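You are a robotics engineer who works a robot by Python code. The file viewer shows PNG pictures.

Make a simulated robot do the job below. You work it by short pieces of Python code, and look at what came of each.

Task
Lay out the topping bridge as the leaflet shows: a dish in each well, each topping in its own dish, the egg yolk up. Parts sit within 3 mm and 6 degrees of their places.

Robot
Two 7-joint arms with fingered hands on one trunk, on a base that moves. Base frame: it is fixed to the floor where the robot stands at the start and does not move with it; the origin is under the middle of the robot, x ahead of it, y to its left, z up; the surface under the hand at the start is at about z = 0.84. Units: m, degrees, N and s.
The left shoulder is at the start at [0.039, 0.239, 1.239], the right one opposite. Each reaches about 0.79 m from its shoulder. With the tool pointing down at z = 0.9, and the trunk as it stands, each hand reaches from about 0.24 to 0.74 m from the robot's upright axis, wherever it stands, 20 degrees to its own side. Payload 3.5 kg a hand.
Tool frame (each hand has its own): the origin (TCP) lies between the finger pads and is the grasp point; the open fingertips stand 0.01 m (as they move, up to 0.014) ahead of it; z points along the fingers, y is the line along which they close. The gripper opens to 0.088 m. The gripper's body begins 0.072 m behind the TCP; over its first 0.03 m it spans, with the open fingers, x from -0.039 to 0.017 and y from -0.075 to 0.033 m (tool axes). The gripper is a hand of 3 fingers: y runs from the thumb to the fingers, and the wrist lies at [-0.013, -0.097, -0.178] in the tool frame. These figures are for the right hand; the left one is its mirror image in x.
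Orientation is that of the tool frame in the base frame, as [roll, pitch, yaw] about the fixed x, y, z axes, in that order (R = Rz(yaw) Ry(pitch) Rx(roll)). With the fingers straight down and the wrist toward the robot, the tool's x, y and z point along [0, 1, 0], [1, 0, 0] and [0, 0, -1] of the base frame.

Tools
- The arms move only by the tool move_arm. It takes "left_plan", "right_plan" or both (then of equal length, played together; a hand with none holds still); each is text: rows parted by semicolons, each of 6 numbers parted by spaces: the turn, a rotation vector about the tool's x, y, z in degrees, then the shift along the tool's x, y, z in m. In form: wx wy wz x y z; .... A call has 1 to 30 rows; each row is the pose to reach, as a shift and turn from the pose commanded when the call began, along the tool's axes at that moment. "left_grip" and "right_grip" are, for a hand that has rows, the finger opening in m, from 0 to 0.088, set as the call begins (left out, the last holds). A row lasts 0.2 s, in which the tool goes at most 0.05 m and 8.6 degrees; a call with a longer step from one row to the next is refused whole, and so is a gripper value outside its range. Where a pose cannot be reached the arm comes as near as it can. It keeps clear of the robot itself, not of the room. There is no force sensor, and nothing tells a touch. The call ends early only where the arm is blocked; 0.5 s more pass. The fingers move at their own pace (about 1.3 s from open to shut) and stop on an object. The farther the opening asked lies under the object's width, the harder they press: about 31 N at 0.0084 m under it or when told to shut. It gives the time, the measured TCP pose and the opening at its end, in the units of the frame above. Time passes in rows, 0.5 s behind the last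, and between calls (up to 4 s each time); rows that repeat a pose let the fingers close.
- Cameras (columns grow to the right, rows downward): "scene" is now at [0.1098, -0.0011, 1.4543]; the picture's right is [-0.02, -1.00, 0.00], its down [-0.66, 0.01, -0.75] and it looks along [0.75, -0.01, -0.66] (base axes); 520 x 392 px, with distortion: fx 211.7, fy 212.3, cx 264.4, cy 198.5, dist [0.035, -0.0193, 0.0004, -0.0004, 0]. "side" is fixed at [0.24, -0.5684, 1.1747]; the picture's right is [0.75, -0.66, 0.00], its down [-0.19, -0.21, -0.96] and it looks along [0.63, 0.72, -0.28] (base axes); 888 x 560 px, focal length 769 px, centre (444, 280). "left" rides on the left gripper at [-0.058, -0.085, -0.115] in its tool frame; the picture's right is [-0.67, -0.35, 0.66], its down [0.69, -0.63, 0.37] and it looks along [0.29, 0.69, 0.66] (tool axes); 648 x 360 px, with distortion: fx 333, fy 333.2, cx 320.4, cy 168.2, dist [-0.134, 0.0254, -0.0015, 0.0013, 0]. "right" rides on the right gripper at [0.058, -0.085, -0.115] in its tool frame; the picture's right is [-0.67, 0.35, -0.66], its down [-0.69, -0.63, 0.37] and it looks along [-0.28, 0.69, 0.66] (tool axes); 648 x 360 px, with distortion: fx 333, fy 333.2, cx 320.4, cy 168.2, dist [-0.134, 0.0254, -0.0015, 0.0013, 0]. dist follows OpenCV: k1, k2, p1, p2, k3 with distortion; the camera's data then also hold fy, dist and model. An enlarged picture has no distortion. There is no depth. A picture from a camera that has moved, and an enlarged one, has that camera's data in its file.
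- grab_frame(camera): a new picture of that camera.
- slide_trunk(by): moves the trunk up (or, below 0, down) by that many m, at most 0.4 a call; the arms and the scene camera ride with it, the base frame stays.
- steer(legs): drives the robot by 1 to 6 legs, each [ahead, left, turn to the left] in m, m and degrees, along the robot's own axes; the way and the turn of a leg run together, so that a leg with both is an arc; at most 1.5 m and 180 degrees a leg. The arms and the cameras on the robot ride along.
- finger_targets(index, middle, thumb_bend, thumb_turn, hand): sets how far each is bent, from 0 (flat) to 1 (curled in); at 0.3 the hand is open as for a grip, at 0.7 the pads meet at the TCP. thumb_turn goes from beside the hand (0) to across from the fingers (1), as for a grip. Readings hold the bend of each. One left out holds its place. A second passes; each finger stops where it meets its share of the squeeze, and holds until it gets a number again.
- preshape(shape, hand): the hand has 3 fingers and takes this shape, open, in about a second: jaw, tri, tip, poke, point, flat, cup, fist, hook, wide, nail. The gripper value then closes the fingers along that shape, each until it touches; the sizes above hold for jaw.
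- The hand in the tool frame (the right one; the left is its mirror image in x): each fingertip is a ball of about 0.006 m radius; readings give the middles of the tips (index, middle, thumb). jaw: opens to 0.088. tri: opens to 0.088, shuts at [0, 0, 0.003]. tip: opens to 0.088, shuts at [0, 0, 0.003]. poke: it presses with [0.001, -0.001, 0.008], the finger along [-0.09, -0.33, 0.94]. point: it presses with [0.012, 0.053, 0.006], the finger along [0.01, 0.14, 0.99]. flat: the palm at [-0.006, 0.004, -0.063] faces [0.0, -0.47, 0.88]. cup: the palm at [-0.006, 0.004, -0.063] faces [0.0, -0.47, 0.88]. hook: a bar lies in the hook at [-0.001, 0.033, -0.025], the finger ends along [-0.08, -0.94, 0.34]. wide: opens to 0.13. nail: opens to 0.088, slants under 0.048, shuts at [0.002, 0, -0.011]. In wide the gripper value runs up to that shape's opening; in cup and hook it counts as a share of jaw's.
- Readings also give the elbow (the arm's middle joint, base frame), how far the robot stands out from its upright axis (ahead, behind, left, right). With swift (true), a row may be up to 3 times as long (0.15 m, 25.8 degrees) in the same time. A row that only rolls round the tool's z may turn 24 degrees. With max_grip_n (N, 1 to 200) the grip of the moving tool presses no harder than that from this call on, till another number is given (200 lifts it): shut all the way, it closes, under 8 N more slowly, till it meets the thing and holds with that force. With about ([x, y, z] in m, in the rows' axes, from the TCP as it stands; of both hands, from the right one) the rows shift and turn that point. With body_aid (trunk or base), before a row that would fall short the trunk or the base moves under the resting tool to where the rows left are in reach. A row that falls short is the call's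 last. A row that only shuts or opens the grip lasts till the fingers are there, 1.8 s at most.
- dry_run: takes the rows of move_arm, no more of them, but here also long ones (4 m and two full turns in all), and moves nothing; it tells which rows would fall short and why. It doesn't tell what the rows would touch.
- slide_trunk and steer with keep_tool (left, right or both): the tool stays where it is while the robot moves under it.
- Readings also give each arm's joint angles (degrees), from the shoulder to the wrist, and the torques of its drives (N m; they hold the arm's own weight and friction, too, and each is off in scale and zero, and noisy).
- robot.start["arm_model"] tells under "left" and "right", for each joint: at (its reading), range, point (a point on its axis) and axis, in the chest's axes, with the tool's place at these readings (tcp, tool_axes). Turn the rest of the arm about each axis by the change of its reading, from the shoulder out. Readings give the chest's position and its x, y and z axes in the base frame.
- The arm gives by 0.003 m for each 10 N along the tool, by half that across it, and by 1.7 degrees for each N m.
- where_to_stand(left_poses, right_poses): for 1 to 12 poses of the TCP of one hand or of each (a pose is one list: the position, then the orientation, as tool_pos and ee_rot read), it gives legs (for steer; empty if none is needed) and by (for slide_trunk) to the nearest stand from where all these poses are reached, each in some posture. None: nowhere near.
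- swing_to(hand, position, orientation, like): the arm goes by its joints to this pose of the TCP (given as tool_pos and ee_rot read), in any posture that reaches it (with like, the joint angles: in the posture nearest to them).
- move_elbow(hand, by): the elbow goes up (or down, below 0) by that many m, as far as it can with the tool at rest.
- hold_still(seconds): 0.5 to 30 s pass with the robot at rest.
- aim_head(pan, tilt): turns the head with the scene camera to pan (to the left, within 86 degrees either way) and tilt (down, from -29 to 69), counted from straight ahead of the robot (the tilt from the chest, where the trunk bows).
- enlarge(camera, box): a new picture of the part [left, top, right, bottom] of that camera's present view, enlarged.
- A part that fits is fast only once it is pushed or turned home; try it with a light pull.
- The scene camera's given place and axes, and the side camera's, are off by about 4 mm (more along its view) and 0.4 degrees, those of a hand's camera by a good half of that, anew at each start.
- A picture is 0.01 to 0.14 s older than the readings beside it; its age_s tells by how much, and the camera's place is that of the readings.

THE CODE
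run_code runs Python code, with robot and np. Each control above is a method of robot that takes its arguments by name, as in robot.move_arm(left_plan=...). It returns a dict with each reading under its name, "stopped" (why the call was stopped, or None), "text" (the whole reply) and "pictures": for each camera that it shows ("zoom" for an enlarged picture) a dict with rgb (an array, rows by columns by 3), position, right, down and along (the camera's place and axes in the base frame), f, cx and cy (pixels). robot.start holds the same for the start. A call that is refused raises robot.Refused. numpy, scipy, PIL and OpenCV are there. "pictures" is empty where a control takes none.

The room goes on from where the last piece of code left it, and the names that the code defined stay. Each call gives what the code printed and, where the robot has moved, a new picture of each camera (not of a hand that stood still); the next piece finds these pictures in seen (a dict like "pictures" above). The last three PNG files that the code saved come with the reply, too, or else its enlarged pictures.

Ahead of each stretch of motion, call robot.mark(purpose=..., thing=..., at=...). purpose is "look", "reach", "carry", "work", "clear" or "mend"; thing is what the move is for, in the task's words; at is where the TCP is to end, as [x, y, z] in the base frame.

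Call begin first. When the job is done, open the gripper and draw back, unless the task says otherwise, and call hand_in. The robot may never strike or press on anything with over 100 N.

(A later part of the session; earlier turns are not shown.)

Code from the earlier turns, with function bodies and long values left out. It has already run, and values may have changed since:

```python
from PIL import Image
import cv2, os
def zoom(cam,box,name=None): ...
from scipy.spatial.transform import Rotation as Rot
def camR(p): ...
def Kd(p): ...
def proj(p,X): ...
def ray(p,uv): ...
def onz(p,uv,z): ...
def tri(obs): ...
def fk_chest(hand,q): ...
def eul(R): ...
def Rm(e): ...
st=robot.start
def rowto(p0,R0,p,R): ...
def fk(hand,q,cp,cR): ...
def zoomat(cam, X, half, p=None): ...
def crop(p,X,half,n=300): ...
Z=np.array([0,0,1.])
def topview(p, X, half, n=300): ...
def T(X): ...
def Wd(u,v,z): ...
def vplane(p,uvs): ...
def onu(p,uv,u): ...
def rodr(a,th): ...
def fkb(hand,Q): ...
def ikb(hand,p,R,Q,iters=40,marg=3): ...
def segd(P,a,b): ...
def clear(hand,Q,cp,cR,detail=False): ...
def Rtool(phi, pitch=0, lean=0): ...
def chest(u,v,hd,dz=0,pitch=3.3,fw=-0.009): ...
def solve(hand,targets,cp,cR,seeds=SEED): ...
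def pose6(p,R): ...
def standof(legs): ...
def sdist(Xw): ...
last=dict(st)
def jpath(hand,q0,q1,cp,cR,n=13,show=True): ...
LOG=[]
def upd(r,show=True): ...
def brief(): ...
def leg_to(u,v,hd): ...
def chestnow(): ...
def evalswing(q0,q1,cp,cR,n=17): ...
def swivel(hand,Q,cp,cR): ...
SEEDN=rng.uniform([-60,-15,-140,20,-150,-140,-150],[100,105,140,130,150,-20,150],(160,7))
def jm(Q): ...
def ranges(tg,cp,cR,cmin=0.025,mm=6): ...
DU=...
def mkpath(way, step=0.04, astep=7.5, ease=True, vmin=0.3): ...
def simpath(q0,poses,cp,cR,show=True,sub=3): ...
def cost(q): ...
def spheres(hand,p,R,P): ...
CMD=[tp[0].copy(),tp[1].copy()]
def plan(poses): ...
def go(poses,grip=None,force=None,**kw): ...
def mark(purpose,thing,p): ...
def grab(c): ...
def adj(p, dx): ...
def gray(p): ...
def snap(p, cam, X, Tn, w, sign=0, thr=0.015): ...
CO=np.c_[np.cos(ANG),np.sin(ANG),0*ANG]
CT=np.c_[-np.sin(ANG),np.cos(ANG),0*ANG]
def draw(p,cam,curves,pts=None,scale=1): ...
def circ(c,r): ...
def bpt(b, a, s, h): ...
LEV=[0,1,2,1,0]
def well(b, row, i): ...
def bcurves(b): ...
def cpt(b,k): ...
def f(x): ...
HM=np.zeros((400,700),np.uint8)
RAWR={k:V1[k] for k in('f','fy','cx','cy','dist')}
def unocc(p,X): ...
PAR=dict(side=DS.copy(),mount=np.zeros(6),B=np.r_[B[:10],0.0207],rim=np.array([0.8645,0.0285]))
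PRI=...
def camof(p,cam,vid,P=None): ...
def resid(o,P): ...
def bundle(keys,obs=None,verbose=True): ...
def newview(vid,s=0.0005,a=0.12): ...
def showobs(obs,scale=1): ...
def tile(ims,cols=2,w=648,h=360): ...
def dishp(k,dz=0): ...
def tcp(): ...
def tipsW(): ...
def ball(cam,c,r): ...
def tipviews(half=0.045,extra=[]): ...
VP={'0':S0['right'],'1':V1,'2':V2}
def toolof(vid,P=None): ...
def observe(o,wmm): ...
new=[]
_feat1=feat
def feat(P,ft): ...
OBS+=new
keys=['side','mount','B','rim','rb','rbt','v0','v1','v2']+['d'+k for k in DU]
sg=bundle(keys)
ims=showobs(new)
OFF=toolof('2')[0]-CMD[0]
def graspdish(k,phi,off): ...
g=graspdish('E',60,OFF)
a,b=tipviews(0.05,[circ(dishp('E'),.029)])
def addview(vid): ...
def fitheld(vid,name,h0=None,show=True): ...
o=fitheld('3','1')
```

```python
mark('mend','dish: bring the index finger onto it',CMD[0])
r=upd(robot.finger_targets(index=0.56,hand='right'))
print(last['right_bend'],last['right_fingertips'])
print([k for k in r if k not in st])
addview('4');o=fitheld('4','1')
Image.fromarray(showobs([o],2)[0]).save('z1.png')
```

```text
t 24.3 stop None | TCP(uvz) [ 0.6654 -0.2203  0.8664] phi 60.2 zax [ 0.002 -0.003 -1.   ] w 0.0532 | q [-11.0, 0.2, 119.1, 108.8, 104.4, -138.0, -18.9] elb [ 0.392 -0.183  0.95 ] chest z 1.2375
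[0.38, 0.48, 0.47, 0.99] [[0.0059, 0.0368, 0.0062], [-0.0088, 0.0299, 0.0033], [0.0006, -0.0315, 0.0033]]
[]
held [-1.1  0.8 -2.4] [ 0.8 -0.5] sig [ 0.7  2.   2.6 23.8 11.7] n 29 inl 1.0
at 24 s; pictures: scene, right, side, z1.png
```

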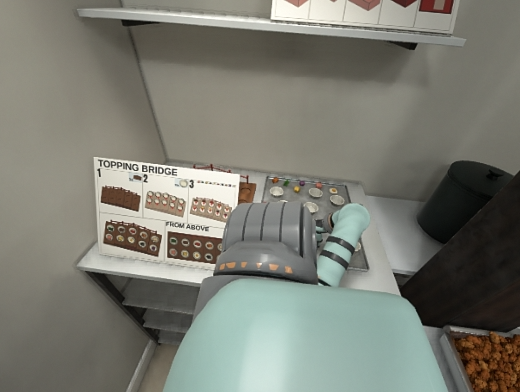

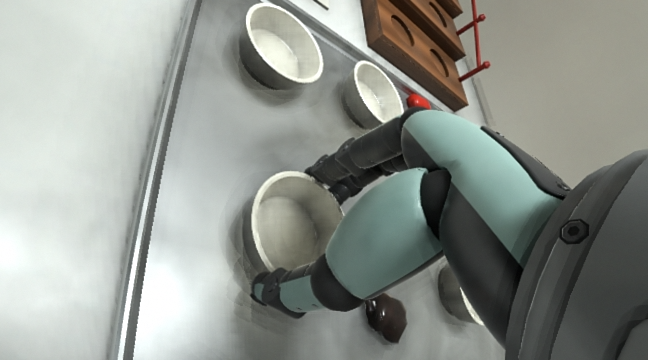

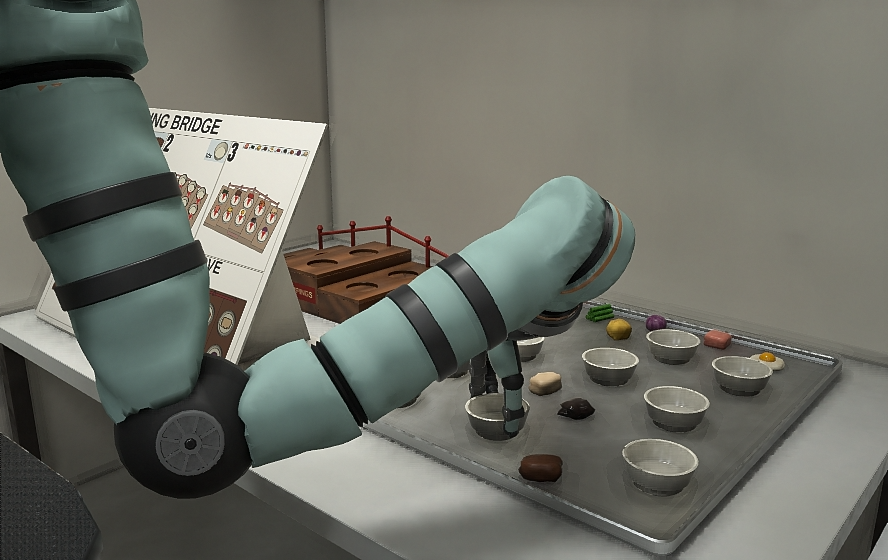

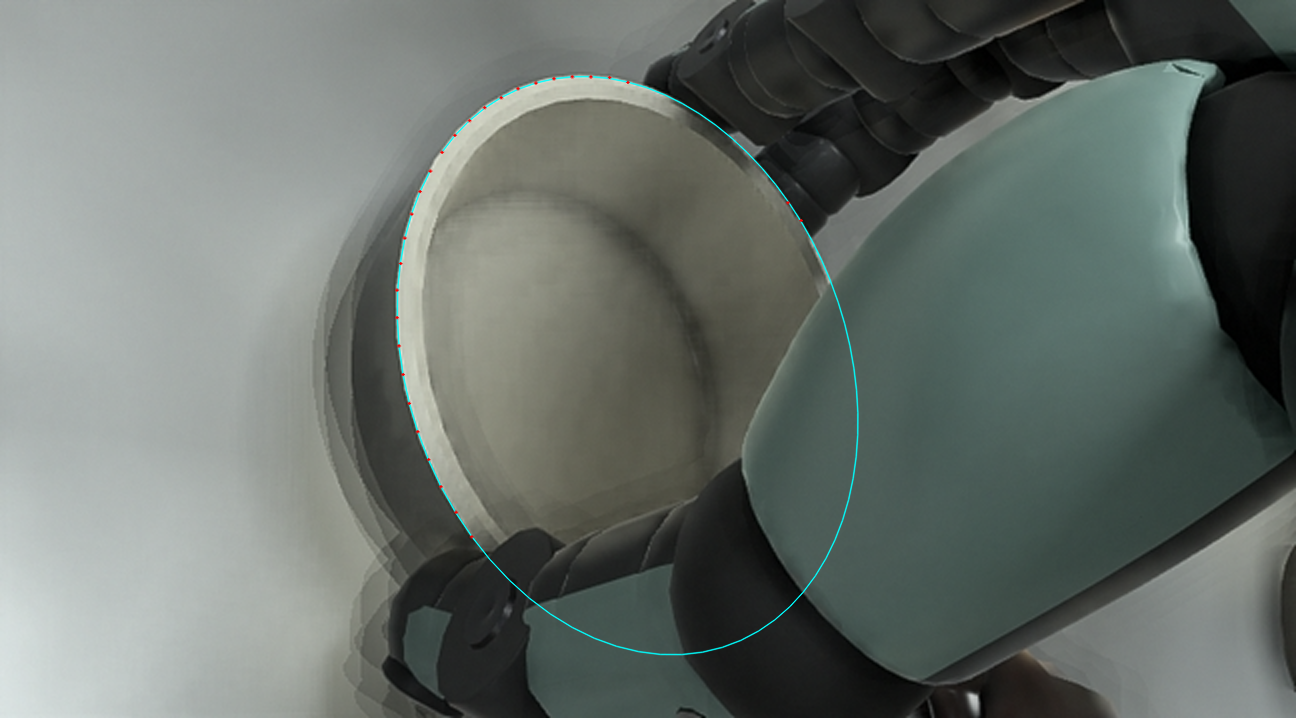

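```python
SEAT=0.0232-0.005
def placepose(row,i,phi,h,off,dz=0):
    R=Rtool(phi);return well(PAR['B'],row,i)+Z*(SEAT+dz)-R@h[:3]-off,R
print({r+str(i):T(well(PAR['B'],r,i)).round(4).tolist() for r in'FB' for i in range(5)})
cp,cR=chestnow()
h=np.array([-0.0011,0.0006,-0.0022])
hov=placepose('F',4,42,h,OFF,0.016)
way=[tuple(CMD),(CMD[0]+Z*0.035,CMD[1]),(Wd(0.75,-0.11,0.935),Rtool(55)),(hov[0]+Z*0.018+Wd(-0.003,-0.012,0),Rtool(45)),hov]
ps_=mkpath(way,step=0.035);qq=simpath(last['right_joint angles'],ps_,cp,cR)
```

```text
{'F0': [0.8162, 0.353, 0.8592], 'F1': [0.8166, 0.2749, 0.8772], 'F2': [0.8169, 0.1967, 0.8952], 'F3': [0.8173, 0.1186, 0.8772], 'F4': [0.8177, 0.0405, 0.8592], 'B0': [0.8943, 0.3534, 0.8592], 'B1': [0.8947, 0.2752, 0.8772], 'B2': [0.8951, 0.1971, 0.8952], 'B3': [0.8954, 0.119, 0.8772], 'B4': [0.8958, 0.0408, 0.8592]}
[ 0.666 -0.222  0.886] [ -14.   -0.  117.  112.  108. -139.  -14.] err 0.000 sw -74 table 0.041
[ 0.671 -0.215  0.913] [ -17.    1.  114.  115.  112. -139.   -6.] err 0.000 sw -71 table 0.068
[ 0.692 -0.19   0.924] [ -16.    4.  111.  116.  108. -138.   -2.] err 0.000 sw -73 table 0.077
[ 0.712 -0.164  0.93 ] [ -14.    8.  108.  115.  104. -138.    1.] err 0.000 sw -76 table 0.068
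[ 0.732 -0.137  0.934] [ -11.   11.  105.  114.   99. -137.    3.] err 0.000 sw -80 table 0.062
[ 0.75  -0.109  0.935] [  -7.   14.  103.  112.   93. -136.    4.] err 0.000 sw -84 table 0.060
[ 0.767 -0.08   0.934] [  -2.   17.  101.  111.   85. -134.    4.] err 0.000 sw -88 table 0.060
[ 0.782 -0.05   0.931] [   2.   18.   98.  109.   76. -130.    3.] err 0.000 sw -92 table 0.062
[ 0.796 -0.02   0.926] [   5.   20.   95.  106.   68. -124.    1.] err 0.000 sw -94 leaf 0.041
[0.808 0.01  0.918] [   8.   20.   92.  103.   60. -117.    0.] err 0.000 sw -96 leaf 0.021
[0.815 0.033 0.905] [  10.   20.   89.  100.   52. -110.    0.] err 0.000 sw -97 leaf 0.003
[0.817 0.04  0.893] [  10.   19.   88.   98.   49. -106.   -0.] err 0.000 sw -97 leaf -0.002
at 24 s; pictures: none, as the robot has not moved
```

```python
def swtable(pose,cp=None,cR=None,sws=range(-100,71,15)):
    if cp is None: cp,cR=chestnow()
    Q,c=solve('right',[pose],cp,cR,SEEDN);q=Q[0][c[0]>-0.5];q=q[(q[:,5]<0)&(q[:,1]<115)]
    if len(q)==0: print('none');return
    s=swivel('right',q,cp,cR);cc=clear('right',q,cp,cR,True)['leaf'];o=[]
    for t in sws:
        j=np.argmin(abs(s-t))
        if abs(s[j]-t)<8:o.append('%d:%.0f(j%d)'%(s[j],cc[j]*1000,jm(q[j:j+1])[0]))
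    print(' '.join(o))
for row,i,ph in[('F',4,42),('F',4,48),('F',4,135),('B',4,45),('B',3,45),('B',2,60),('B',2,75)]:
    print(row,i,ph,end=': ');swtable(placepose(row,i,ph,h,OFF,0.016))
print('stand 2')
for row,i,ph in[('F',4,45),('F',4,140),('F',3,45),('F',3,140),('B',4,145),('B',3,145),('F',2,80),('B',2,70),('F',1,55),('F',0,55),('F',1,125),('F',0,125),('B',1,50),('B',0,50)]:
    print(row,i,ph,end=': ');swtable(placepose(row,i,ph,h,OFF,0.016),*chest(.238,-.09,90))
```

```text
F 4 42: -99:-9(j42) -87:13(j42) -70:29(j45) -55:29(j46) -37:29(j36) -26:29(j30) -10:29(j22) 4:29(j14) 19:29(j7) 28:29(j3)
F 4 48: -100:-6(j43) -85:22(j44) -71:38(j46) -55:39(j47) -38:39(j37) -23:39(j28) -10:39(j22) 7:39(j13) 21:39(j6) 27:39(j3)
F 4 135: -85:24(j7) -70:45(j18) -55:62(j29) -37:77(j36) -26:82(j30) -7:88(j18) 5:91(j9) 13:92(j3) 55:87(j3) 65:84(j13)
B 4 45: -99:-3(j55) -83:32(j58) -70:57(j59) -54:74(j51) -39:83(j43) -23:88(j35) -9:91(j29) 5:92(j23) 20:92(j18) 36:90(j13) 49:87(j11) 63:83(j12)
B 3 45: -99:-36(j59) -84:-16(j61) -70:10(j64) -55:27(j59) -41:37(j52) -24:43(j45) -9:49(j39) 2:53(j35) 22:58(j30) 33:60(j29) 47:61(j32) 67:63(j3)
B 2 60: -100:-34(j53) -85:-26(j53) -69:-19(j53) -52:-9(j52) -42:-3(j52) -26:9(j52) -10:23(j51) 6:37(j51) 18:46(j44) 34:57(j25) 48:65(j3) 66:72(j3)
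B 2 75: -99:-25(j41) -84:-19(j41) -68:-14(j41) -55:-10(j41) -41:-2(j40) -25:10(j40) -9:22(j40) 6:34(j32) 19:43(j19) 33:52(j3) 65:69(j10)
stand 2
F 4 45: -97:-18(j19) -85:15(j19) -70:34(j19) -54:34(j20) -39:34(j20) -25:34(j20) -9:34(j11) 4:34(j5)
F 4 140: -53:87(j15) -40:94(j33) -23:94(j30) -10:94(j24) 4:94(j16) 20:94(j9)
F 3 45: -99:-54(j20) -85:-30(j21) -71:1(j21) -55:10(j21) -43:15(j22) -23:16(j22) -9:16(j20) 5:16(j13) 21:16(j4)
F 3 140: -66:28(j3) -55:49(j22) -42:71(j36) -25:90(j34) -11:99(j30) 4:99(j22) 19:99(j12) 65:99(j3)
B 4 145: -53:50(j12) -41:65(j26) -25:81(j27) -12:91(j22) 4:102(j12) 19:108(j3) 63:109(j4)
B 3 145: -68:-5(j3) -53:15(j21) -41:28(j32) -23:46(j26) -9:59(j19) 5:71(j10) 15:77(j3) 57:94(j3) 59:94(j4)
F 2 80: -100:-43(j30) -83:-23(j35) -63:28(j36) -54:36(j36) -40:43(j36) -23:52(j37) -11:53(j31) 3:53(j23) 23:53(j12) 34:53(j3)
B 2 70: -98:-64(j44) -85:-40(j50) -65:20(j51) -55:39(j51) -41:61(j50) -27:77(j43) -10:93(j35) 5:107(j27) 19:111(j21) 40:111(j9) 46:111(j4) 64:111(j32)
F 1 55: -102:-57(j32) -85:-54(j40) -71:-25(j40) -54:16(j41) -39:29(j41) -25:29(j41) -12:29(j42) 6:29(j42) 21:29(j42) 35:29(j40) 45:29(j39)
F 0 55: -100:-51(j37) -87:-51(j43) -68:-60(j53) -52:-27(j57) -40:-24(j57) -21:-19(j57) -9:-5(j57) 4:17(j57) 19:34(j56) 35:34(j55)
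F 1 125: -98:-58(j18) -85:-39(j28) -69:-31(j41) -52:-17(j55) -40:-6(j53) -24:7(j46) -10:23(j38) 5:42(j27) 23:64(j10) 30:73(j3) 56:107(j3) 66:106(j3)
F 0 125: -99:-62(j42) -84:-45(j48) -71:-33(j52) -57:-33(j51) -38:-38(j51) -26:-30(j47) -10:-11(j35) 4:9(j23) 19:30(j8) 54:72(j3) 65:80(j16)
B 1 50: -99:-55(j44) -85:-63(j49) -71:-38(j55) -55:-4(j57) -39:13(j57) -24:24(j57) -8:39(j54) 1:51(j53) 20:73(j55) 36:93(j48) 48:99(j45)
B 0 50: -101:-49(j47) -85:-61(j53) -70:-34(j59) -54:-37(j67) -40:-39(j67) -27:-34(j67) -10:-12(j67) 3:11(j67) 19:39(j63) 30:57(j60) 48:85(j39)
at 24 s; pictures: none, as the robot has not moved
```

```python
def setswivel(q,sw,cp,cR):
    # self-motion to a swivel angle
    q=np.array(q,float)[None];p,R,_,_=fkb('right',q)
    for it in range(200):
        s=swivel('right',q,cp,cR)[0]
        if abs(s-sw)<0.7:break
        pp,RR,P,A=fkb('right',q);J=np.concatenate([np.cross(A,pp[:,None,:]-P),A],2)[0].T
        n=np.linalg.svd(J)[2][-1];d=swivel('right',q+0.1*n,cp,cR)[0]-s
        q2,e=ikb('right',p,R,q+n*np.clip((sw-s)/(d/0.1),-3,3),iters=4)
        if e[0]>1e-3 or jm(q2)[0]<3.5:break
        q=q2
    return q[0],cp[2]+(cR@fkb('right',q)[2][0,3])[2]
for sw in(-40,-25):
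    q1,ez=setswivel(last['right_joint angles'],sw,cp,cR);print(sw,q1.round(0),ez-last['right_elbow'][2])
    qq=simpath(q1,ps_,cp,cR)
```

```text
-40 [-41.  -6.  84. 109. 102. -95. -28.] 0.06442375621030183
[ 0.666 -0.222  0.886] [-43.  -6.  84. 112. 104. -96. -25.] err 0.000 sw -39 table 0.041
[ 0.671 -0.215  0.913] [-45.  -4.  84. 115. 105. -97. -18.] err 0.000 sw -38 table 0.068
[ 0.692 -0.19   0.924] [-44.   1.  82. 116. 102. -96. -12.] err 0.000 sw -40 table 0.079
[ 0.712 -0.164  0.93 ] [-42.   5.  81. 115.  99. -96.  -7.] err 0.000 sw -41 table 0.085
[ 0.732 -0.137  0.934] [-40.  10.  79. 114.  96. -96.  -2.] err 0.000 sw -43 table 0.088
[ 0.75  -0.109  0.935] [-37.  14.  77. 112.  92. -95.   2.] err 0.000 sw -45 table 0.090
[ 0.767 -0.08   0.934] [-34.  18.  75. 111.  87. -95.   7.] err 0.000 sw -48 table 0.089
[ 0.782 -0.05   0.931] [-30.  21.  72. 109.  82. -95.  11.] err 0.000 sw -50 leaf 0.066
[ 0.796 -0.02   0.926] [-26.  24.  70. 106.  76. -94.  14.] err 0.000 sw -53 leaf 0.041
[0.808 0.01  0.918] [-21.  26.  67. 102.  70. -93.  17.] err 0.000 sw -55 leaf 0.029
[0.815 0.033 0.905] [-17.  27.  65.  99.  64. -91.  19.] err 0.000 sw -58 leaf 0.030
[0.817 0.04  0.893] [-16.  26.  64.  98.  61. -89.  20.] err 0.000 sw -59 leaf 0.029
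-25 [-53.  -3.  70. 109. 102. -79. -31.] 0.10859391673429464
[ 0.666 -0.222  0.886] [-55.  -3.  70. 112. 104. -80. -28.] err 0.000 sw -24 table 0.041
[ 0.671 -0.215  0.913] [-58.  -1.  71. 115. 105. -80. -22.] err 0.000 sw -23 table 0.068
[ 0.692 -0.19   0.924] [-57.   4.  70. 116. 102. -79. -15.] err 0.000 sw -24 table 0.079
[ 0.712 -0.164  0.93 ] [-55.   9.  69. 115.  99. -79.  -9.] err 0.000 sw -26 table 0.085
[ 0.732 -0.137  0.934] [-52.  14.  68. 114.  95. -79.  -4.] err 0.000 sw -27 table 0.088
[ 0.75  -0.109  0.935] [-50.  19.  67. 112.  92. -79.   2.] err 0.000 sw -29 table 0.090
[ 0.767 -0.08   0.934] [-46.  23.  65. 111.  87. -79.   8.] err 0.000 sw -31 table 0.089
[ 0.782 -0.05   0.931] [-42.  27.  63. 108.  82. -79.  13.] err 0.000 sw -33 leaf 0.066
[ 0.796 -0.02   0.926] [-38.  30.  60. 105.  78. -79.  18.] err 0.000 sw -35 leaf 0.041
[0.808 0.01  0.918] [-33.  33.  57. 102.  73. -80.  22.] err 0.000 sw -38 leaf 0.029
[0.815 0.033 0.905] [-29.  34.  55.  99.  67. -79.  26.] err 0.000 sw -40 leaf 0.030
[0.817 0.04  0.893] [-27.  33.  54.  98.  64. -78.  27.] err 0.000 sw -42 leaf 0.029
at 24 s; pictures: none, as the robot has not moved
```

```python
mark('carry','dish',placepose('F',4,42,h,OFF)[0])
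r=upd(robot.move_elbow(hand='right',by=0.085))
cp,cR=chestnow();qq=simpath(last['right_joint angles'],ps_,cp,cR,show=False)
cl=clear('right',qq,cp,cR,True)['leaf'].min();print('pred',qq[-1].round(0),cl)
assert cl>0.024
r=go(ps_)
addview('5');o=fitheld('5','1')
pb=zoom('right',[150,0,480,190])
cam=camof(pb,'right','5')
Image.fromarray(draw(pb,cam,bcurves(PAR['B']),scale=2)).save('z1.png')
Image.fromarray(showobs([o],1)[0]).save('z2.png')
pz=zoomat('side',well(PAR['B'],'F',4)+Z*.015,0.06);Image.fromarray(pz['rgb']).save('z3.png')
```

```text
t 25.6 stop None | TCP(uvz) [ 0.6656 -0.2219  0.8677] phi 60.0 zax [ 0.001 -0.005 -1.   ] w 0.0532 | q [-46.2, -5.3, 78.0, 109.3, 101.7, -88.5, -29.2] elb [ 0.341 -0.327  1.033] chest z 1.237
pred [-20.  29.  59.  97.  62. -84.  23.] 0.029119930821758018
t 29.2 stop None | TCP(uvz) [0.8173 0.0392 0.8924] phi 42.1 zax [ 0.  0. -1.] w 0.0546 | q [-27.1, 32.6, 54.2, 98.1, 64.0, -77.9, 26.4] elb [ 0.543 -0.228  1.029] chest z 1.2384
EXTRA {"right joints allow a turn about the tool's z of": [160.0, -160.0]}
   err mm [ 0.3 -0.3 -0.2] deg [-0.   0.  -0.1] swivel -42 leaf 0.030 tips [[0.0057, 0.0376, 0.0049], [-0.0088, 0.0299, 0.0033], [0.0006, -0.0315, 0.0033]]
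held [-1.   1.  -2.6] [ 1. -1.] sig [ 0.7  2.   2.6 23.5 11.1] n 29 inl 0.97
at 29 s; pictures: scene, right, side, z1.png, z2.png, z3.png
```

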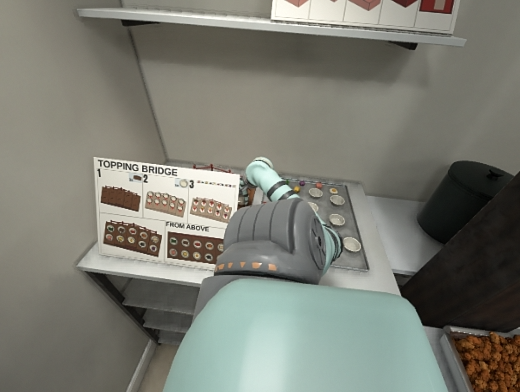

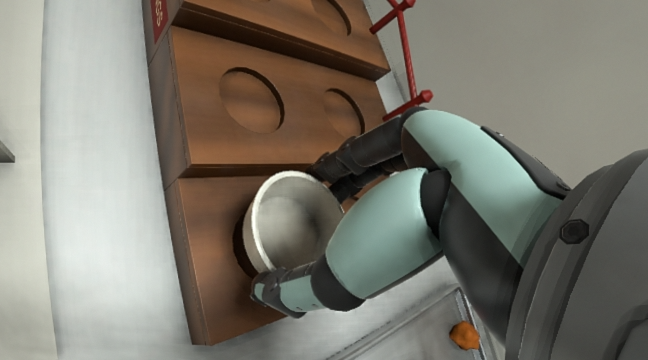

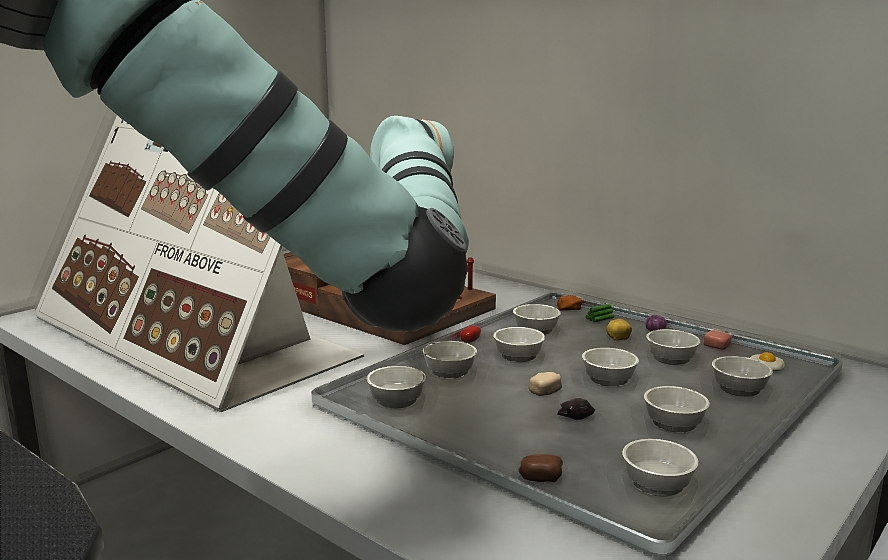

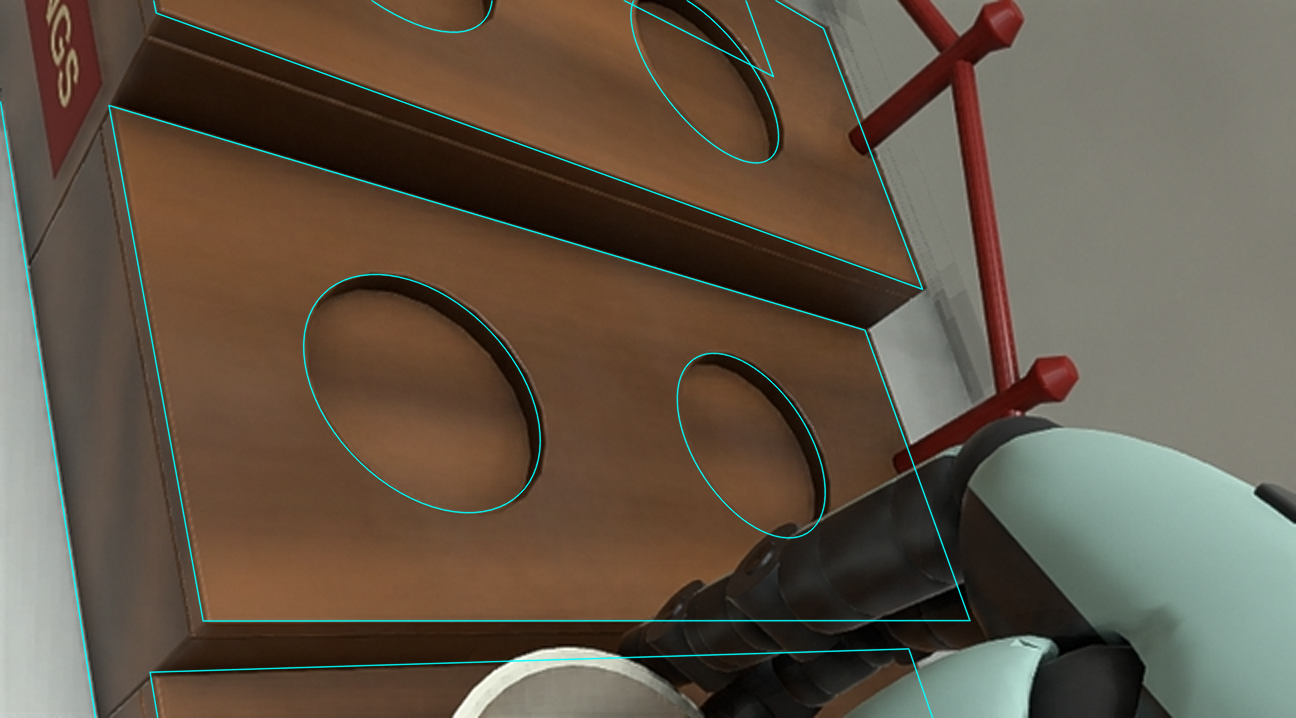

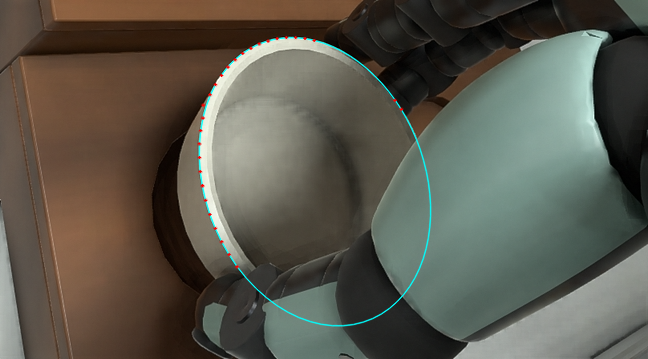

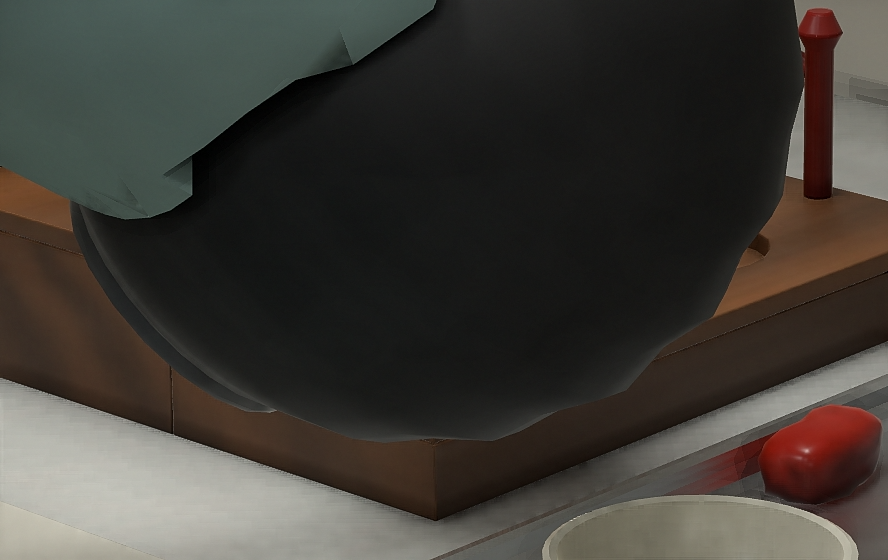

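```python
TPOLY=np.array([(236,300),(246,275),(280,262),(306,256),(321,243),(341,203),(385,168),(440,160),(560,175),(700,130),(700,400),(500,400),(445,285),(436,258),(402,284),(352,310),(302,333),(243,347)],np.float32)
TM=np.zeros((400,700),np.uint8);cv2.fillPoly(TM,[TPOLY.astype(np.int32)],1)
def inmask(M,p,X):
    q=dict(p);q.update(RAWR);uv=proj(q,X);i=np.clip(uv.round().astype(int),0,[699,399]);return M[i[:,1],i[:,0]]>0
SEATED={}
def visible(X,cam,dishes=()):
    d=cam['position']-X;d/=np.linalg.norm(d,axis=1)[:,None]
    P=X[:,None,:]+d[:,None,:]*np.arange(0.002,0.14,0.002)[None,:,None]
    b=PAR['B'];u=np.array([np.cos(b[2]),np.sin(b[2]),0]);v=np.cross(Z,u);Q=P-np.array([b[0],b[1],b[3]])
    a,s,z=Q@u,Q@v,Q[...,2];k=np.clip(np.floor(s/b[4]).astype(int),0,4)
    hit=(a>0)&(a<b[5])&(s>0)&(s<5*b[4])&(z<b[6]+np.array(LEV)[k]*b[7]-0.0003)
    for c in dishes:
        dz=c[2]-P[...,2];r=np.linalg.norm(P[...,:2]-c[:2],axis=-1);hit|=(dz>-0.001)&(dz<0.024)&(r<0.031-0.3*np.maximum(dz,0))
    return ~hit.any(1)
_feat2=feat
def feat(P,ft):
    if ft[0]=='heldin':
        p,R=toolof(ft[1],P);h=P['h'+ft[2]];Rd=R@Rot.from_rotvec([h[3],h[4],0]).as_matrix()
        return p+R@h[:3]+P['rin'][0]*CO@Rd.T,CO@Rd.T,CT@Rd.T
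    return _feat2(P,ft)
PAR['rin']=np.array([0.0263]);PAR['seat']=np.array([SEAT])
def observe(o,wmm):
    p=o['p'];cam=camof(p,o['cam'],o['vid']);X,On,Tn=feat(PAR,o['ft']);k=o['ft'][0]
    dist=np.linalg.norm(X.mean(0)-cam['position']);w=max(2,int(round(wmm*1e-3/dist*p['f'])))
    sign={'dish':-1,'seat':-1,'held':-1,'heldin':1,'well':1,'edge':0,'ball':1}[k]
    uv,n,ok=snap(p,cam,X,(On,Tn),w,sign)
    ok&=((X-cam['position'])@cam['along']>0.05)
    if o['cam']=='right' and k!='ball': ok&=~inmask(TM if k in('held','heldin') else HM,cam,X)
    if k=='well':
        d=X.mean(0)-cam['position'];d[2]=0;d/=np.linalg.norm(d); ok&=(On@d>-0.25)
    if 'occ' in o: ok&=visible(X,cam,[c for c in o['occ'] if k not in('seat','dish') or np.linalg.norm(c-X.mean(0))>0.01])
    if 'mask' in o: ok&=o['mask']
    o['uv'],o['n'],o['ok']=uv[ok],n[ok],ok;o['sig']=max(0.6,0.12e-3/dist*p['f'])
def fitheld(vid,name,show=True):
    if 'h'+name not in PAR: PAR['h'+name]=np.array([-0.001,0.0005,-0.002,0,0])
    PRI['h'+name]=(np.array([-0.001,0.0005,-0.002,0,0]),np.array([.003,.002,.002,np.radians(2),np.radians(2)]))
    p,R=toolof(vid);pz=zoomat('right',p,0.032,VP[vid]);oo=[dict(p=pz,cam='right',vid=vid,ft=(k,vid,name)) for k in('held','heldin')]
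    for w,n in((2.5,1),(1.0,2),(0.5,2)):
        for o in oo[:n]:observe(o,w)
        sg=bundle(['h'+name],oo[:n],verbose=False)
    h=PAR['h'+name];r=np.concatenate([resid(o,PAR) for o in oo])
    print('held',(h[:3]*1000).round(1),np.degrees(h[3:]).round(1),'sig',(sg['h'+name]*1000).round(1),'n',len(r),'med',np.median(abs(r)).round(2))
    return oo
def seatc(rw,i): return np.r_[PAR['s'+rw+str(i)],well(PAR['B'],rw,i)[2]+PAR['seat'][0]]
def locate(vid,held=None,boxes=([130,0,450,180],[130,180,450,360]),w0=2.0,tray=''):
    p,R=toolof(vid);occ=[seatc(*k) for k in SEATED]+([p+R@PAR['h'+held][:3]] if held else [])+[dishp(k) for k in tray]
    oo=[]
    for bx in boxes:
        pz=zoom('right',list(bx))
        for rw in'FB':
            for i in range(5):
                if (rw,i) not in SEATED: oo.append(dict(p=pz,cam='right',vid=vid,ft=('well',rw,i),occ=occ))
                elif SEATED[rw,i]: oo.append(dict(p=pz,cam='right',vid=vid,ft=('seat',rw,i),occ=occ))
        for k in range(5):
            for e in('front','back')+(('right',) if k<=2 else ())+(('left',) if k>=2 else ()): oo.append(dict(p=pz,cam='right',vid=vid,ft=('edge',k,e),occ=occ))
        for k in tray: oo.append(dict(p=pz,cam='right',vid=vid,ft=('dish',k),occ=occ))
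    for w in(w0,0.9,0.5):
        for o in oo:observe(o,w)
        use=[o for o in oo if o['ok'].sum()>2];sg=bundle(['v'+vid],use,verbose=False)
    r=np.concatenate([resid(o,PAR) for o in use]);p,R=toolof(vid)
    print('view',vid,(PAR['v'+vid]*1000).round(1),'n',len(r),'med',np.median(abs(r)).round(2),'inl',(abs(r)<2).mean().round(2),'| true-cmd uvz',(T(p-CMD[0])*1000).round(1),Rot.from_matrix(CMD[1].T@R).as_rotvec(degrees=True).round(2))
    return use
oh=fitheld('5','1');ob=locate('5','1')
def footerr(vid,name,rw,i):
    p,R=toolof(vid);h=PAR['h'+name];Rd=R@Rot.from_rotvec([h[3],h[4],0]).as_matrix();foot=p+R@h[:3]+Rd[:,2]*0.0232
    e=foot-(well(PAR['B'],rw,i)-Z*0.005);print('foot - well floor (uvz mm)',(T(e)*1000).round(1),'tilt',T(-Rd[:,2]).round(3));return e
e=footerr('5','1','F',4)
tile(showobs(ob)+showobs(oh)).save('z1.png')
```

```text
held [-1.2  1.4 -2.1] [ 0.6 -1. ] sig [ 0.3  0.9  1.2 10.1  8.7] n 69 med 0.24
view 5 [-0.8 -0.4  0.7 -0.3 -1.  -0.9] n 179 med 0.27 inl 0.98 | true-cmd uvz [-1.7  1.1 -2.1] [-0.14  0.06 -0.11]
foot - well floor (uvz mm) [-0.4 -0.2 15.2] tilt [-0.005  0.018  1.   ]
at 29 s; pictures: z1.png
```

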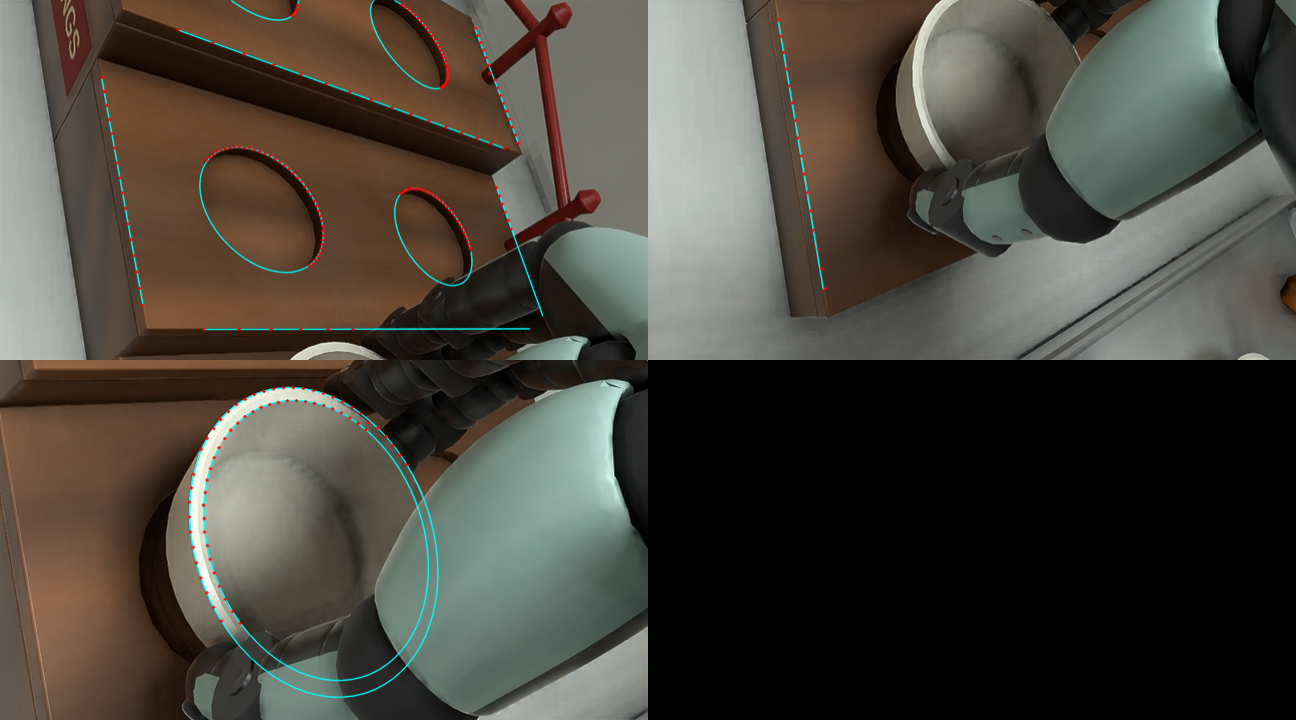

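```python
OBS5=ob+oh
tgt=(CMD[0]-e+Z*0.0003,CMD[1].copy())
mark('carry','dish',tgt[0])
def line(a,b,fr): return [(a[0]+(b[0]-a[0])*f,b[1]) for f in fr]
r=go(line(CMD,tgt,(0.4,0.75,1.0)))
addview('6');oh=fitheld('6','1');ob=locate('6','1');e=footerr('6','1','F',4)
tile(showobs(ob)+showobs(oh)).save('z1.png')
```

```text
t 30.1 stop None | TCP(uvz) [0.8176 0.0394 0.8782] phi 42.1 zax [-0.001  0.001 -1.   ] w 0.0546 | q [-26.2, 31.8, 53.3, 95.9, 62.5, -75.4, 24.3] elb [ 0.539 -0.224  1.022] chest z 1.2384
EXTRA {"right joints allow a turn about the tool's z of": [160.0, -120.0]}
   err mm [ 0.2 -0.4  0.5] deg [ 0.   0.1 -0.1] swivel -42 leaf 0.038 tips [[0.0057, 0.0376, 0.0049], [-0.0088, 0.0299, 0.0033], [0.0006, -0.0315, 0.0033]]
held [-1.4  1.5 -2.3] [0.2 0.3] sig [ 0.3  0.9  1.2 10.1  9.2] n 70 med 0.23
view 6 [-0.6 -1.7 -0.3  0.5 -0.7  0.9] n 158 med 0.25 inl 0.99 | true-cmd uvz [-0.8  1.2 -2.2] [-0.06  0.07 -0.1 ]
foot - well floor (uvz mm) [0.8 0.5 0.3] tilt [ 0.006 -0.003  1.   ]
at 30 s; pictures: scene, right, side, z1.png
```

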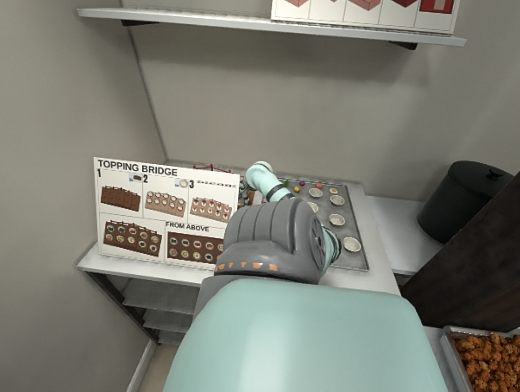

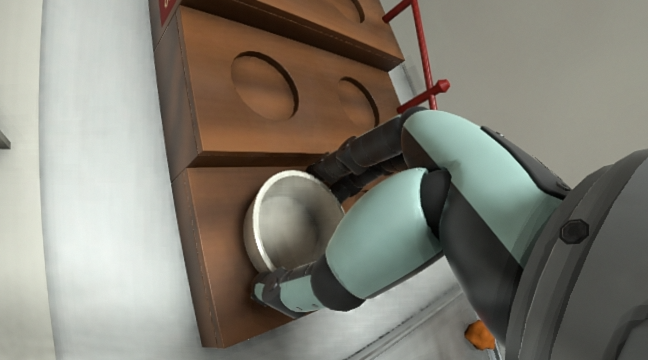

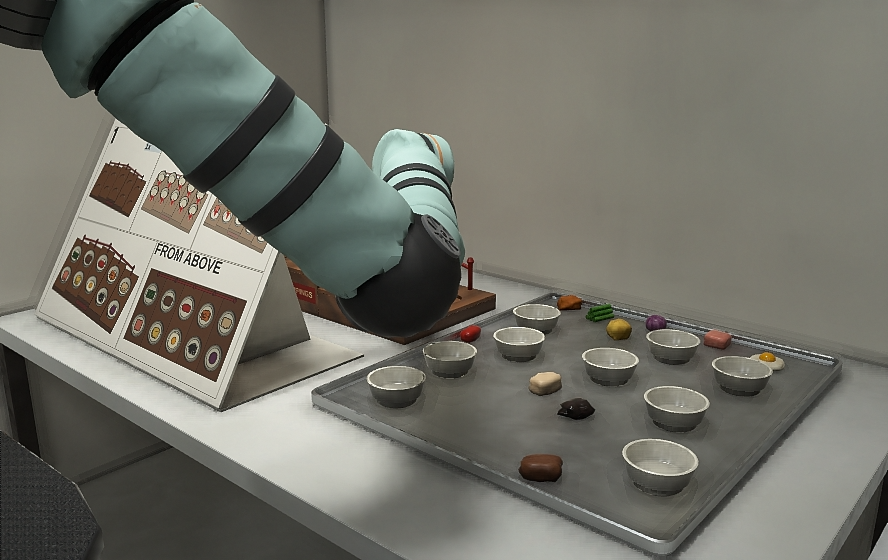

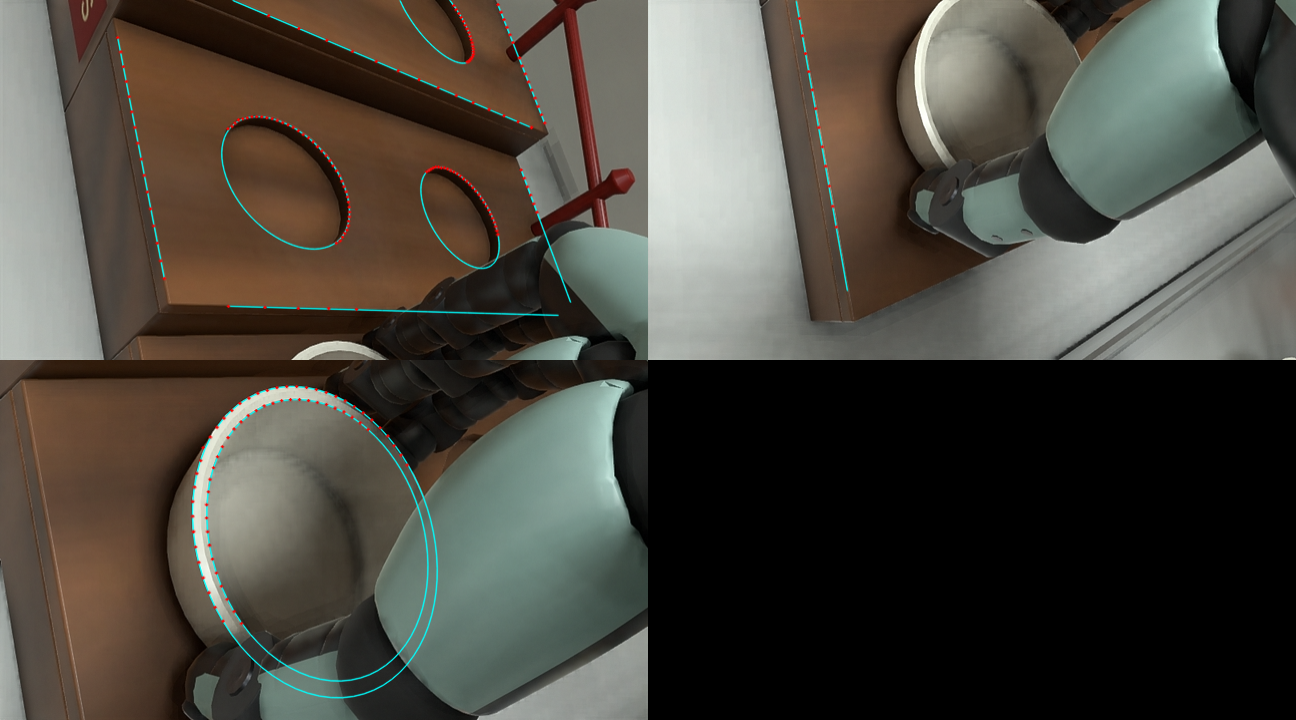

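```python
for nm,cc in(('stand1',chestnow()),('stand2',chest(.238,-.10,90))):
  print(nm)
  for ph in(0,30,60,90,120,140):
    t={k:(dishp(k),Rtool(ph)) for k in 'ABCDFGHIJ'}
    print(ph,ranges(t,*cc,cmin=0.0))
def sdist_tbl(): pass
for ph in(35,55,75):
    print('brown',ph,end=' ');swtable((Wd(.629,-.291,.856),Rtool(ph)),*chest(.238,-.10,90),sws=range(-100,181,15))
```

```text
stand1
0 {'A': '-133..-109 -62..-14 96..100', 'B': '-147..-1 93..99', 'C': '-119..-4 100..101', 'D': '-111..22', 'F': '-126..-5 114..127', 'G': '-123..16 103..144', 'H': '-112..6 110..161', 'I': '-106..-16 126..152', 'J': '-88..-21 137..166'}
30 {'A': '-125..-15 108..112', 'B': '-136..-7 103..107', 'C': '-137..1 106..112', 'D': '-126..21 85..111', 'F': '-124..-11 115..138', 'G': '-117..29 67..153', 'H': '-98..-5 13..19 62..178', 'I': '-99..-19 130..162', 'J': '-74..-21 145..172'}
60 {'A': '-107..-15 114..117', 'B': '-126..-5 110..111', 'C': '-129..1 103..124', 'D': '-140..24 59..126', 'F': '-115..2 109..152', 'G': '', 'H': '', 'I': '-102..-9 123..170', 'J': '-89..-18 140..174'}
90 {'A': '-79..-10', 'B': '-88..-5 106..115', 'C': '-138..-133 -113..20 91..133', 'D': '', 'F': '-108..9 79..162', 'G': '', 'H': '', 'I': '-100..2 97..176', 'J': '-61..-13 135..177'}
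120 {'A': '-60..-3', 'B': '-65..13 96..114', 'C': '-93..9 65..139', 'D': '', 'F': '', 'G': '', 'H': '', 'I': '', 'J': '-40..-9 127..169'}
140 {'A': '-48..0', 'B': '-52..24 84..112', 'C': '-125..-125 -79..6 63..73 92..113 132..138', 'D': '', 'F': '', 'G': '', 'H': '', 'I': '', 'J': '-27..-5 128..128 167..167'}
stand2
0 {'A': '', 'B': '-17..-17', 'C': '-102..-12 106..108', 'D': '-96..1 95..100', 'F': '-99..-14 124..136', 'G': '-122..-18 118..139', 'H': '-103..-13 128..160', 'I': '-87..-18 136..163', 'J': '-179..-173 -64..-64 153..179'}
30 {'A': '', 'B': '-105..-93 -41..-19 110..120', 'C': '-102..-16 115..118', 'D': '-98..-1 107..107', 'F': '-107..-14 129..145', 'G': '-112..-9 120..148', 'H': '-98..-20 128..170', 'I': '-88..-23 144..170', 'J': '-179..-172 -66..-55 152..178'}
60 {'A': '', 'B': '-98..-24 119..123', 'C': '-101..-10 117..125', 'D': '-104..0 109..117', 'F': '-99..-12 129..152', 'G': '-110..0 112..158', 'H': '-91..-1 119..175', 'I': '-83..-19 140..173', 'J': '-178..-177 -66..-23 154..176'}
90 {'A': '-33..-23', 'B': '-74..-13', 'C': '-79..-7 116..123', 'D': '-101..11 97..124', 'F': '-73..-12 122..153', 'G': '-104..3 78..169', 'H': '', 'I': '-59..-14 135..172', 'J': '-177..-177 -47..-20 147..175'}
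120 {'A': '-53..-14 115..119', 'B': '-57..-6', 'C': '-56..-2 111..122', 'D': '-69..18 70..125', 'F': '-47..0 120..151', 'G': '', 'H': '', 'I': '-39..-11 127..167', 'J': '-29..-17'}
140 {'A': '-44..-14 111..111', 'B': '-46..-6', 'C': '-44..4 99..119', 'D': '-55..11 71..123', 'F': '-36..5 118..148', 'G': '', 'H': '', 'I': '-27..-5', 'J': '-19..-17 149..169'}
brown 35 146:168(j3) 155:152(j15) 170:117(j26)
brown 55 -68:159(j3) -59:169(j3) 144:167(j3) 155:148(j12) 166:123(j22)
brown 75 -56:171(j4) 158:134(j4) 171:107(j14)
at 30 s; pictures: none, as the robot has not moved
```

```python
OFF=toolof('6')[0]-CMD[0];OBS6=ob+oh
def mkp(way,step=0.045,astep=8.3): return mkpath(way,step=step,astep=astep)
def check(ps,q0=None,cmin=0.015):
    cp,cR=chestnow();qq=simpath(last['right_joint angles'] if q0 is None else q0,ps,cp,cR,show=False)
    D=clear('right',qq,cp,cR,True);m={k:round(float(v.min()),3) for k,v in D.items() if v.min()<0.06}
    d=robot.dry_run(right_plan=plan(ps))['text'].split('\n')[0]
    print(len(ps),'rows; pred q',qq[-1].round(0),'sw %.0f'%swivel('right',qq[-1:],cp,cR)[0],'jm %.0f'%jm(qq).min(),m,d)
    return d.startswith('every') and min(D[k].min() for k in('leaf','back','left','shelf'))>cmin
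mark('clear','dish',CMD[0]+Z*0.03)
r=go([tuple(CMD)],grip=0.064)
print(last['right_bend'])
pre=(dishp('C',0.05)-OFF,Rtool(122))
ps_=mkp([tuple(CMD),(CMD[0]+Z*0.024,CMD[1]),(CMD[0]+Wd(0.003,-0.035,0.052),Rtool(60)),(pre[0]+Wd(0,0.02,0.015),Rtool(112)),pre])
for p,R in ps_: print(T(p).round(3),end=' ')
ok=check(ps_)
Image.fromarray(zoomat('right',CMD[0],0.04)['rgb']).save('z1.png')
```

```text
t 31.2 stop None | TCP(uvz) [0.8176 0.0396 0.8784] phi 42.1 zax [ 0.  0. -1.] w 0.0664 | q [-26.2, 31.8, 53.3, 96.0, 62.4, -75.4, 24.4] elb [ 0.539 -0.224  1.022] chest z 1.2384
EXTRA {"right joints allow a turn about the tool's z of": [160.0, -120.0]}
   err mm [ 0.2 -0.1  0.7] deg [-0.   0.  -0.1] swivel -42 leaf 0.037 tips [[0.0052, 0.0354, 0.0058], [-0.0087, 0.0355, 0.004], [0.0009, -0.0367, 0.0031]]
[0.39, 0.43, 0.42, 0.99]
[0.817 0.04  0.901] [0.818 0.031 0.918] [0.82  0.011 0.928] [ 0.821 -0.006  0.931] [ 0.823 -0.022  0.932] [ 0.825 -0.04   0.933] [ 0.826 -0.058  0.933] [ 0.828 -0.075  0.934] [ 0.828 -0.092  0.934] [ 0.829 -0.109  0.934] [ 0.829 -0.122  0.926] [ 0.829 -0.129  0.919] 12 rows; pred q [ -37.   51.   64.   51.  136. -125.  -63.] sw -30 jm 27 {'leaf': 0.026, 'table': 0.056} every row is in reach
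at 31 s; pictures: scene, right, side, z1.png
```

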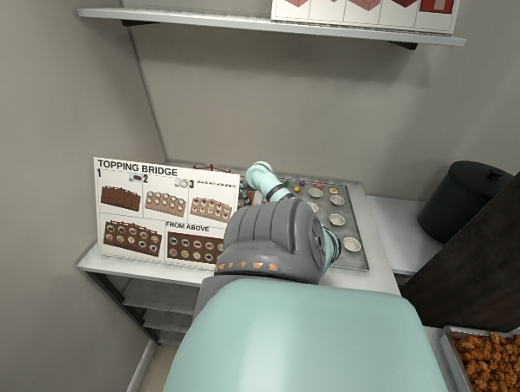

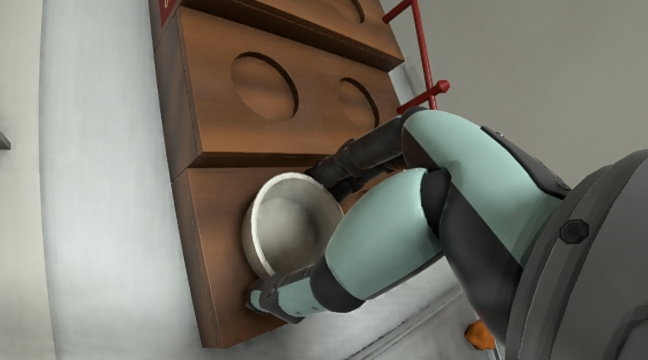

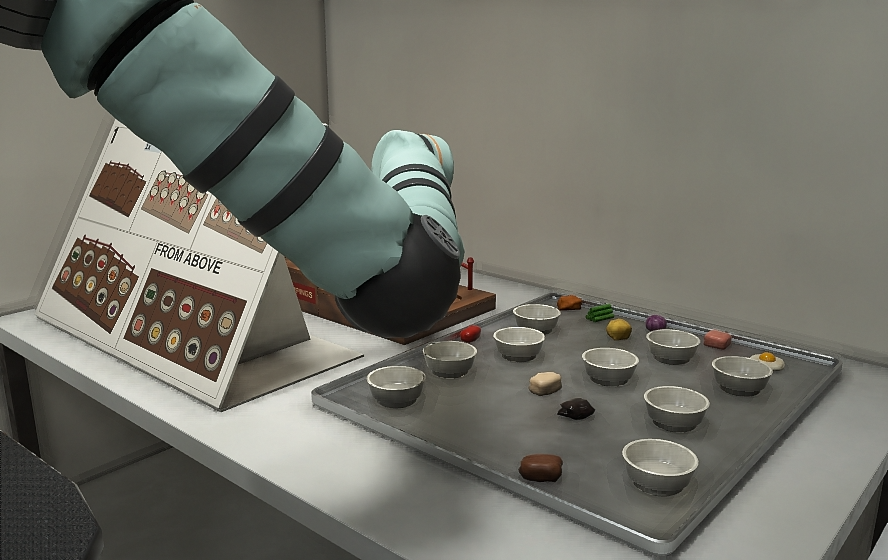

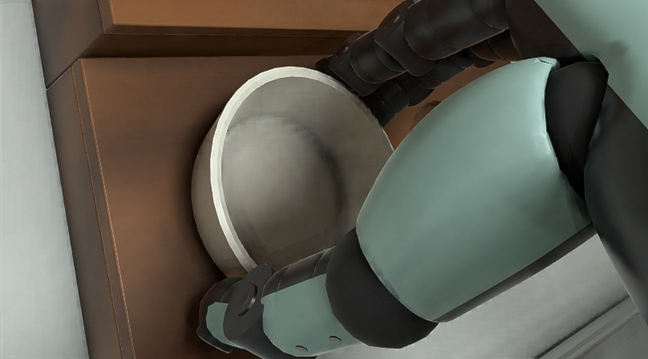

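```python
ps_=mkp([tuple(CMD),(CMD[0]+Z*0.024+CMD[1][:,1]*0.0008,CMD[1]),(CMD[0]+Wd(0.003,-0.035,0.052),Rtool(60)),(pre[0]+Wd(0,0.02,0.015),Rtool(112)),pre])
mark('reach','dish',dishp('C'))
r=go(ps_,grip=0.069)
print(last['right_bend'])
x,y,hh=last['robot x, y, heading'];leg=leg_to(0.24,-0.09,90);print(leg)
r=upd(robot.steer(legs=[leg],keep_tool='right'))
print({k:v for k,v in r.items() if k not in st});x,y,hh=last['robot x, y, heading'];print(T(np.array([x,y,0])),hh-8,last['chest position'],last['stands out'])
print(robot.dry_run(right_plan='0 0 0 0 0 0')['text'],CMD[0])
```

```text
t 34.1 stop None | TCP(uvz) [ 0.8296 -0.1283  0.9208] phi 122.0 zax [-0.002  0.009 -1.   ] w 0.0702 | q [-38.1, 51.8, 64.3, 50.9, 137.9, -125.3, -63.0] elb [ 0.605 -0.24   1.122] chest z 1.237
EXTRA {"right joints allow a turn about the tool's z of": [260.0, -150.0]}
   err mm [0.8 0.2 1.8] deg [-0.5 -0.2 -0. ] swivel -29 leaf 0.154 tips [[0.005, 0.0399, 0.0041], [-0.0092, 0.0393, 0.0035], [0.0013, -0.0407, 0.0033]]
[0.39, 0.39, 0.38, 0.98]
[0.0336, -0.1147, -1.3]
t 36.9 stop None | TCP(uvz) [ 0.828  -0.1288  0.9213] phi 121.9 zax [-0.002  0.003 -1.   ] w 0.0702 | q [-50.5, 29.8, 65.3, 90.1, 138.1, -119.0, -53.4] elb [ 0.618 -0.303  1.099] chest z 1.2364
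{}
[ 0.23752675 -0.09114435  0.        ] 90.0 [0.2504, -0.0725, 1.2364] [0.342, 0.288, 0.353, 0.715]
every row is in reach
right fingertips at the last pose, as now bent (base frame): [[0.807, 0.015, 0.916], [0.818, 0.024, 0.916], [0.862, -0.045, 0.917]] [ 0.83859877 -0.0119285   0.91904764]
at 37 s; pictures: scene, right, left, side
```

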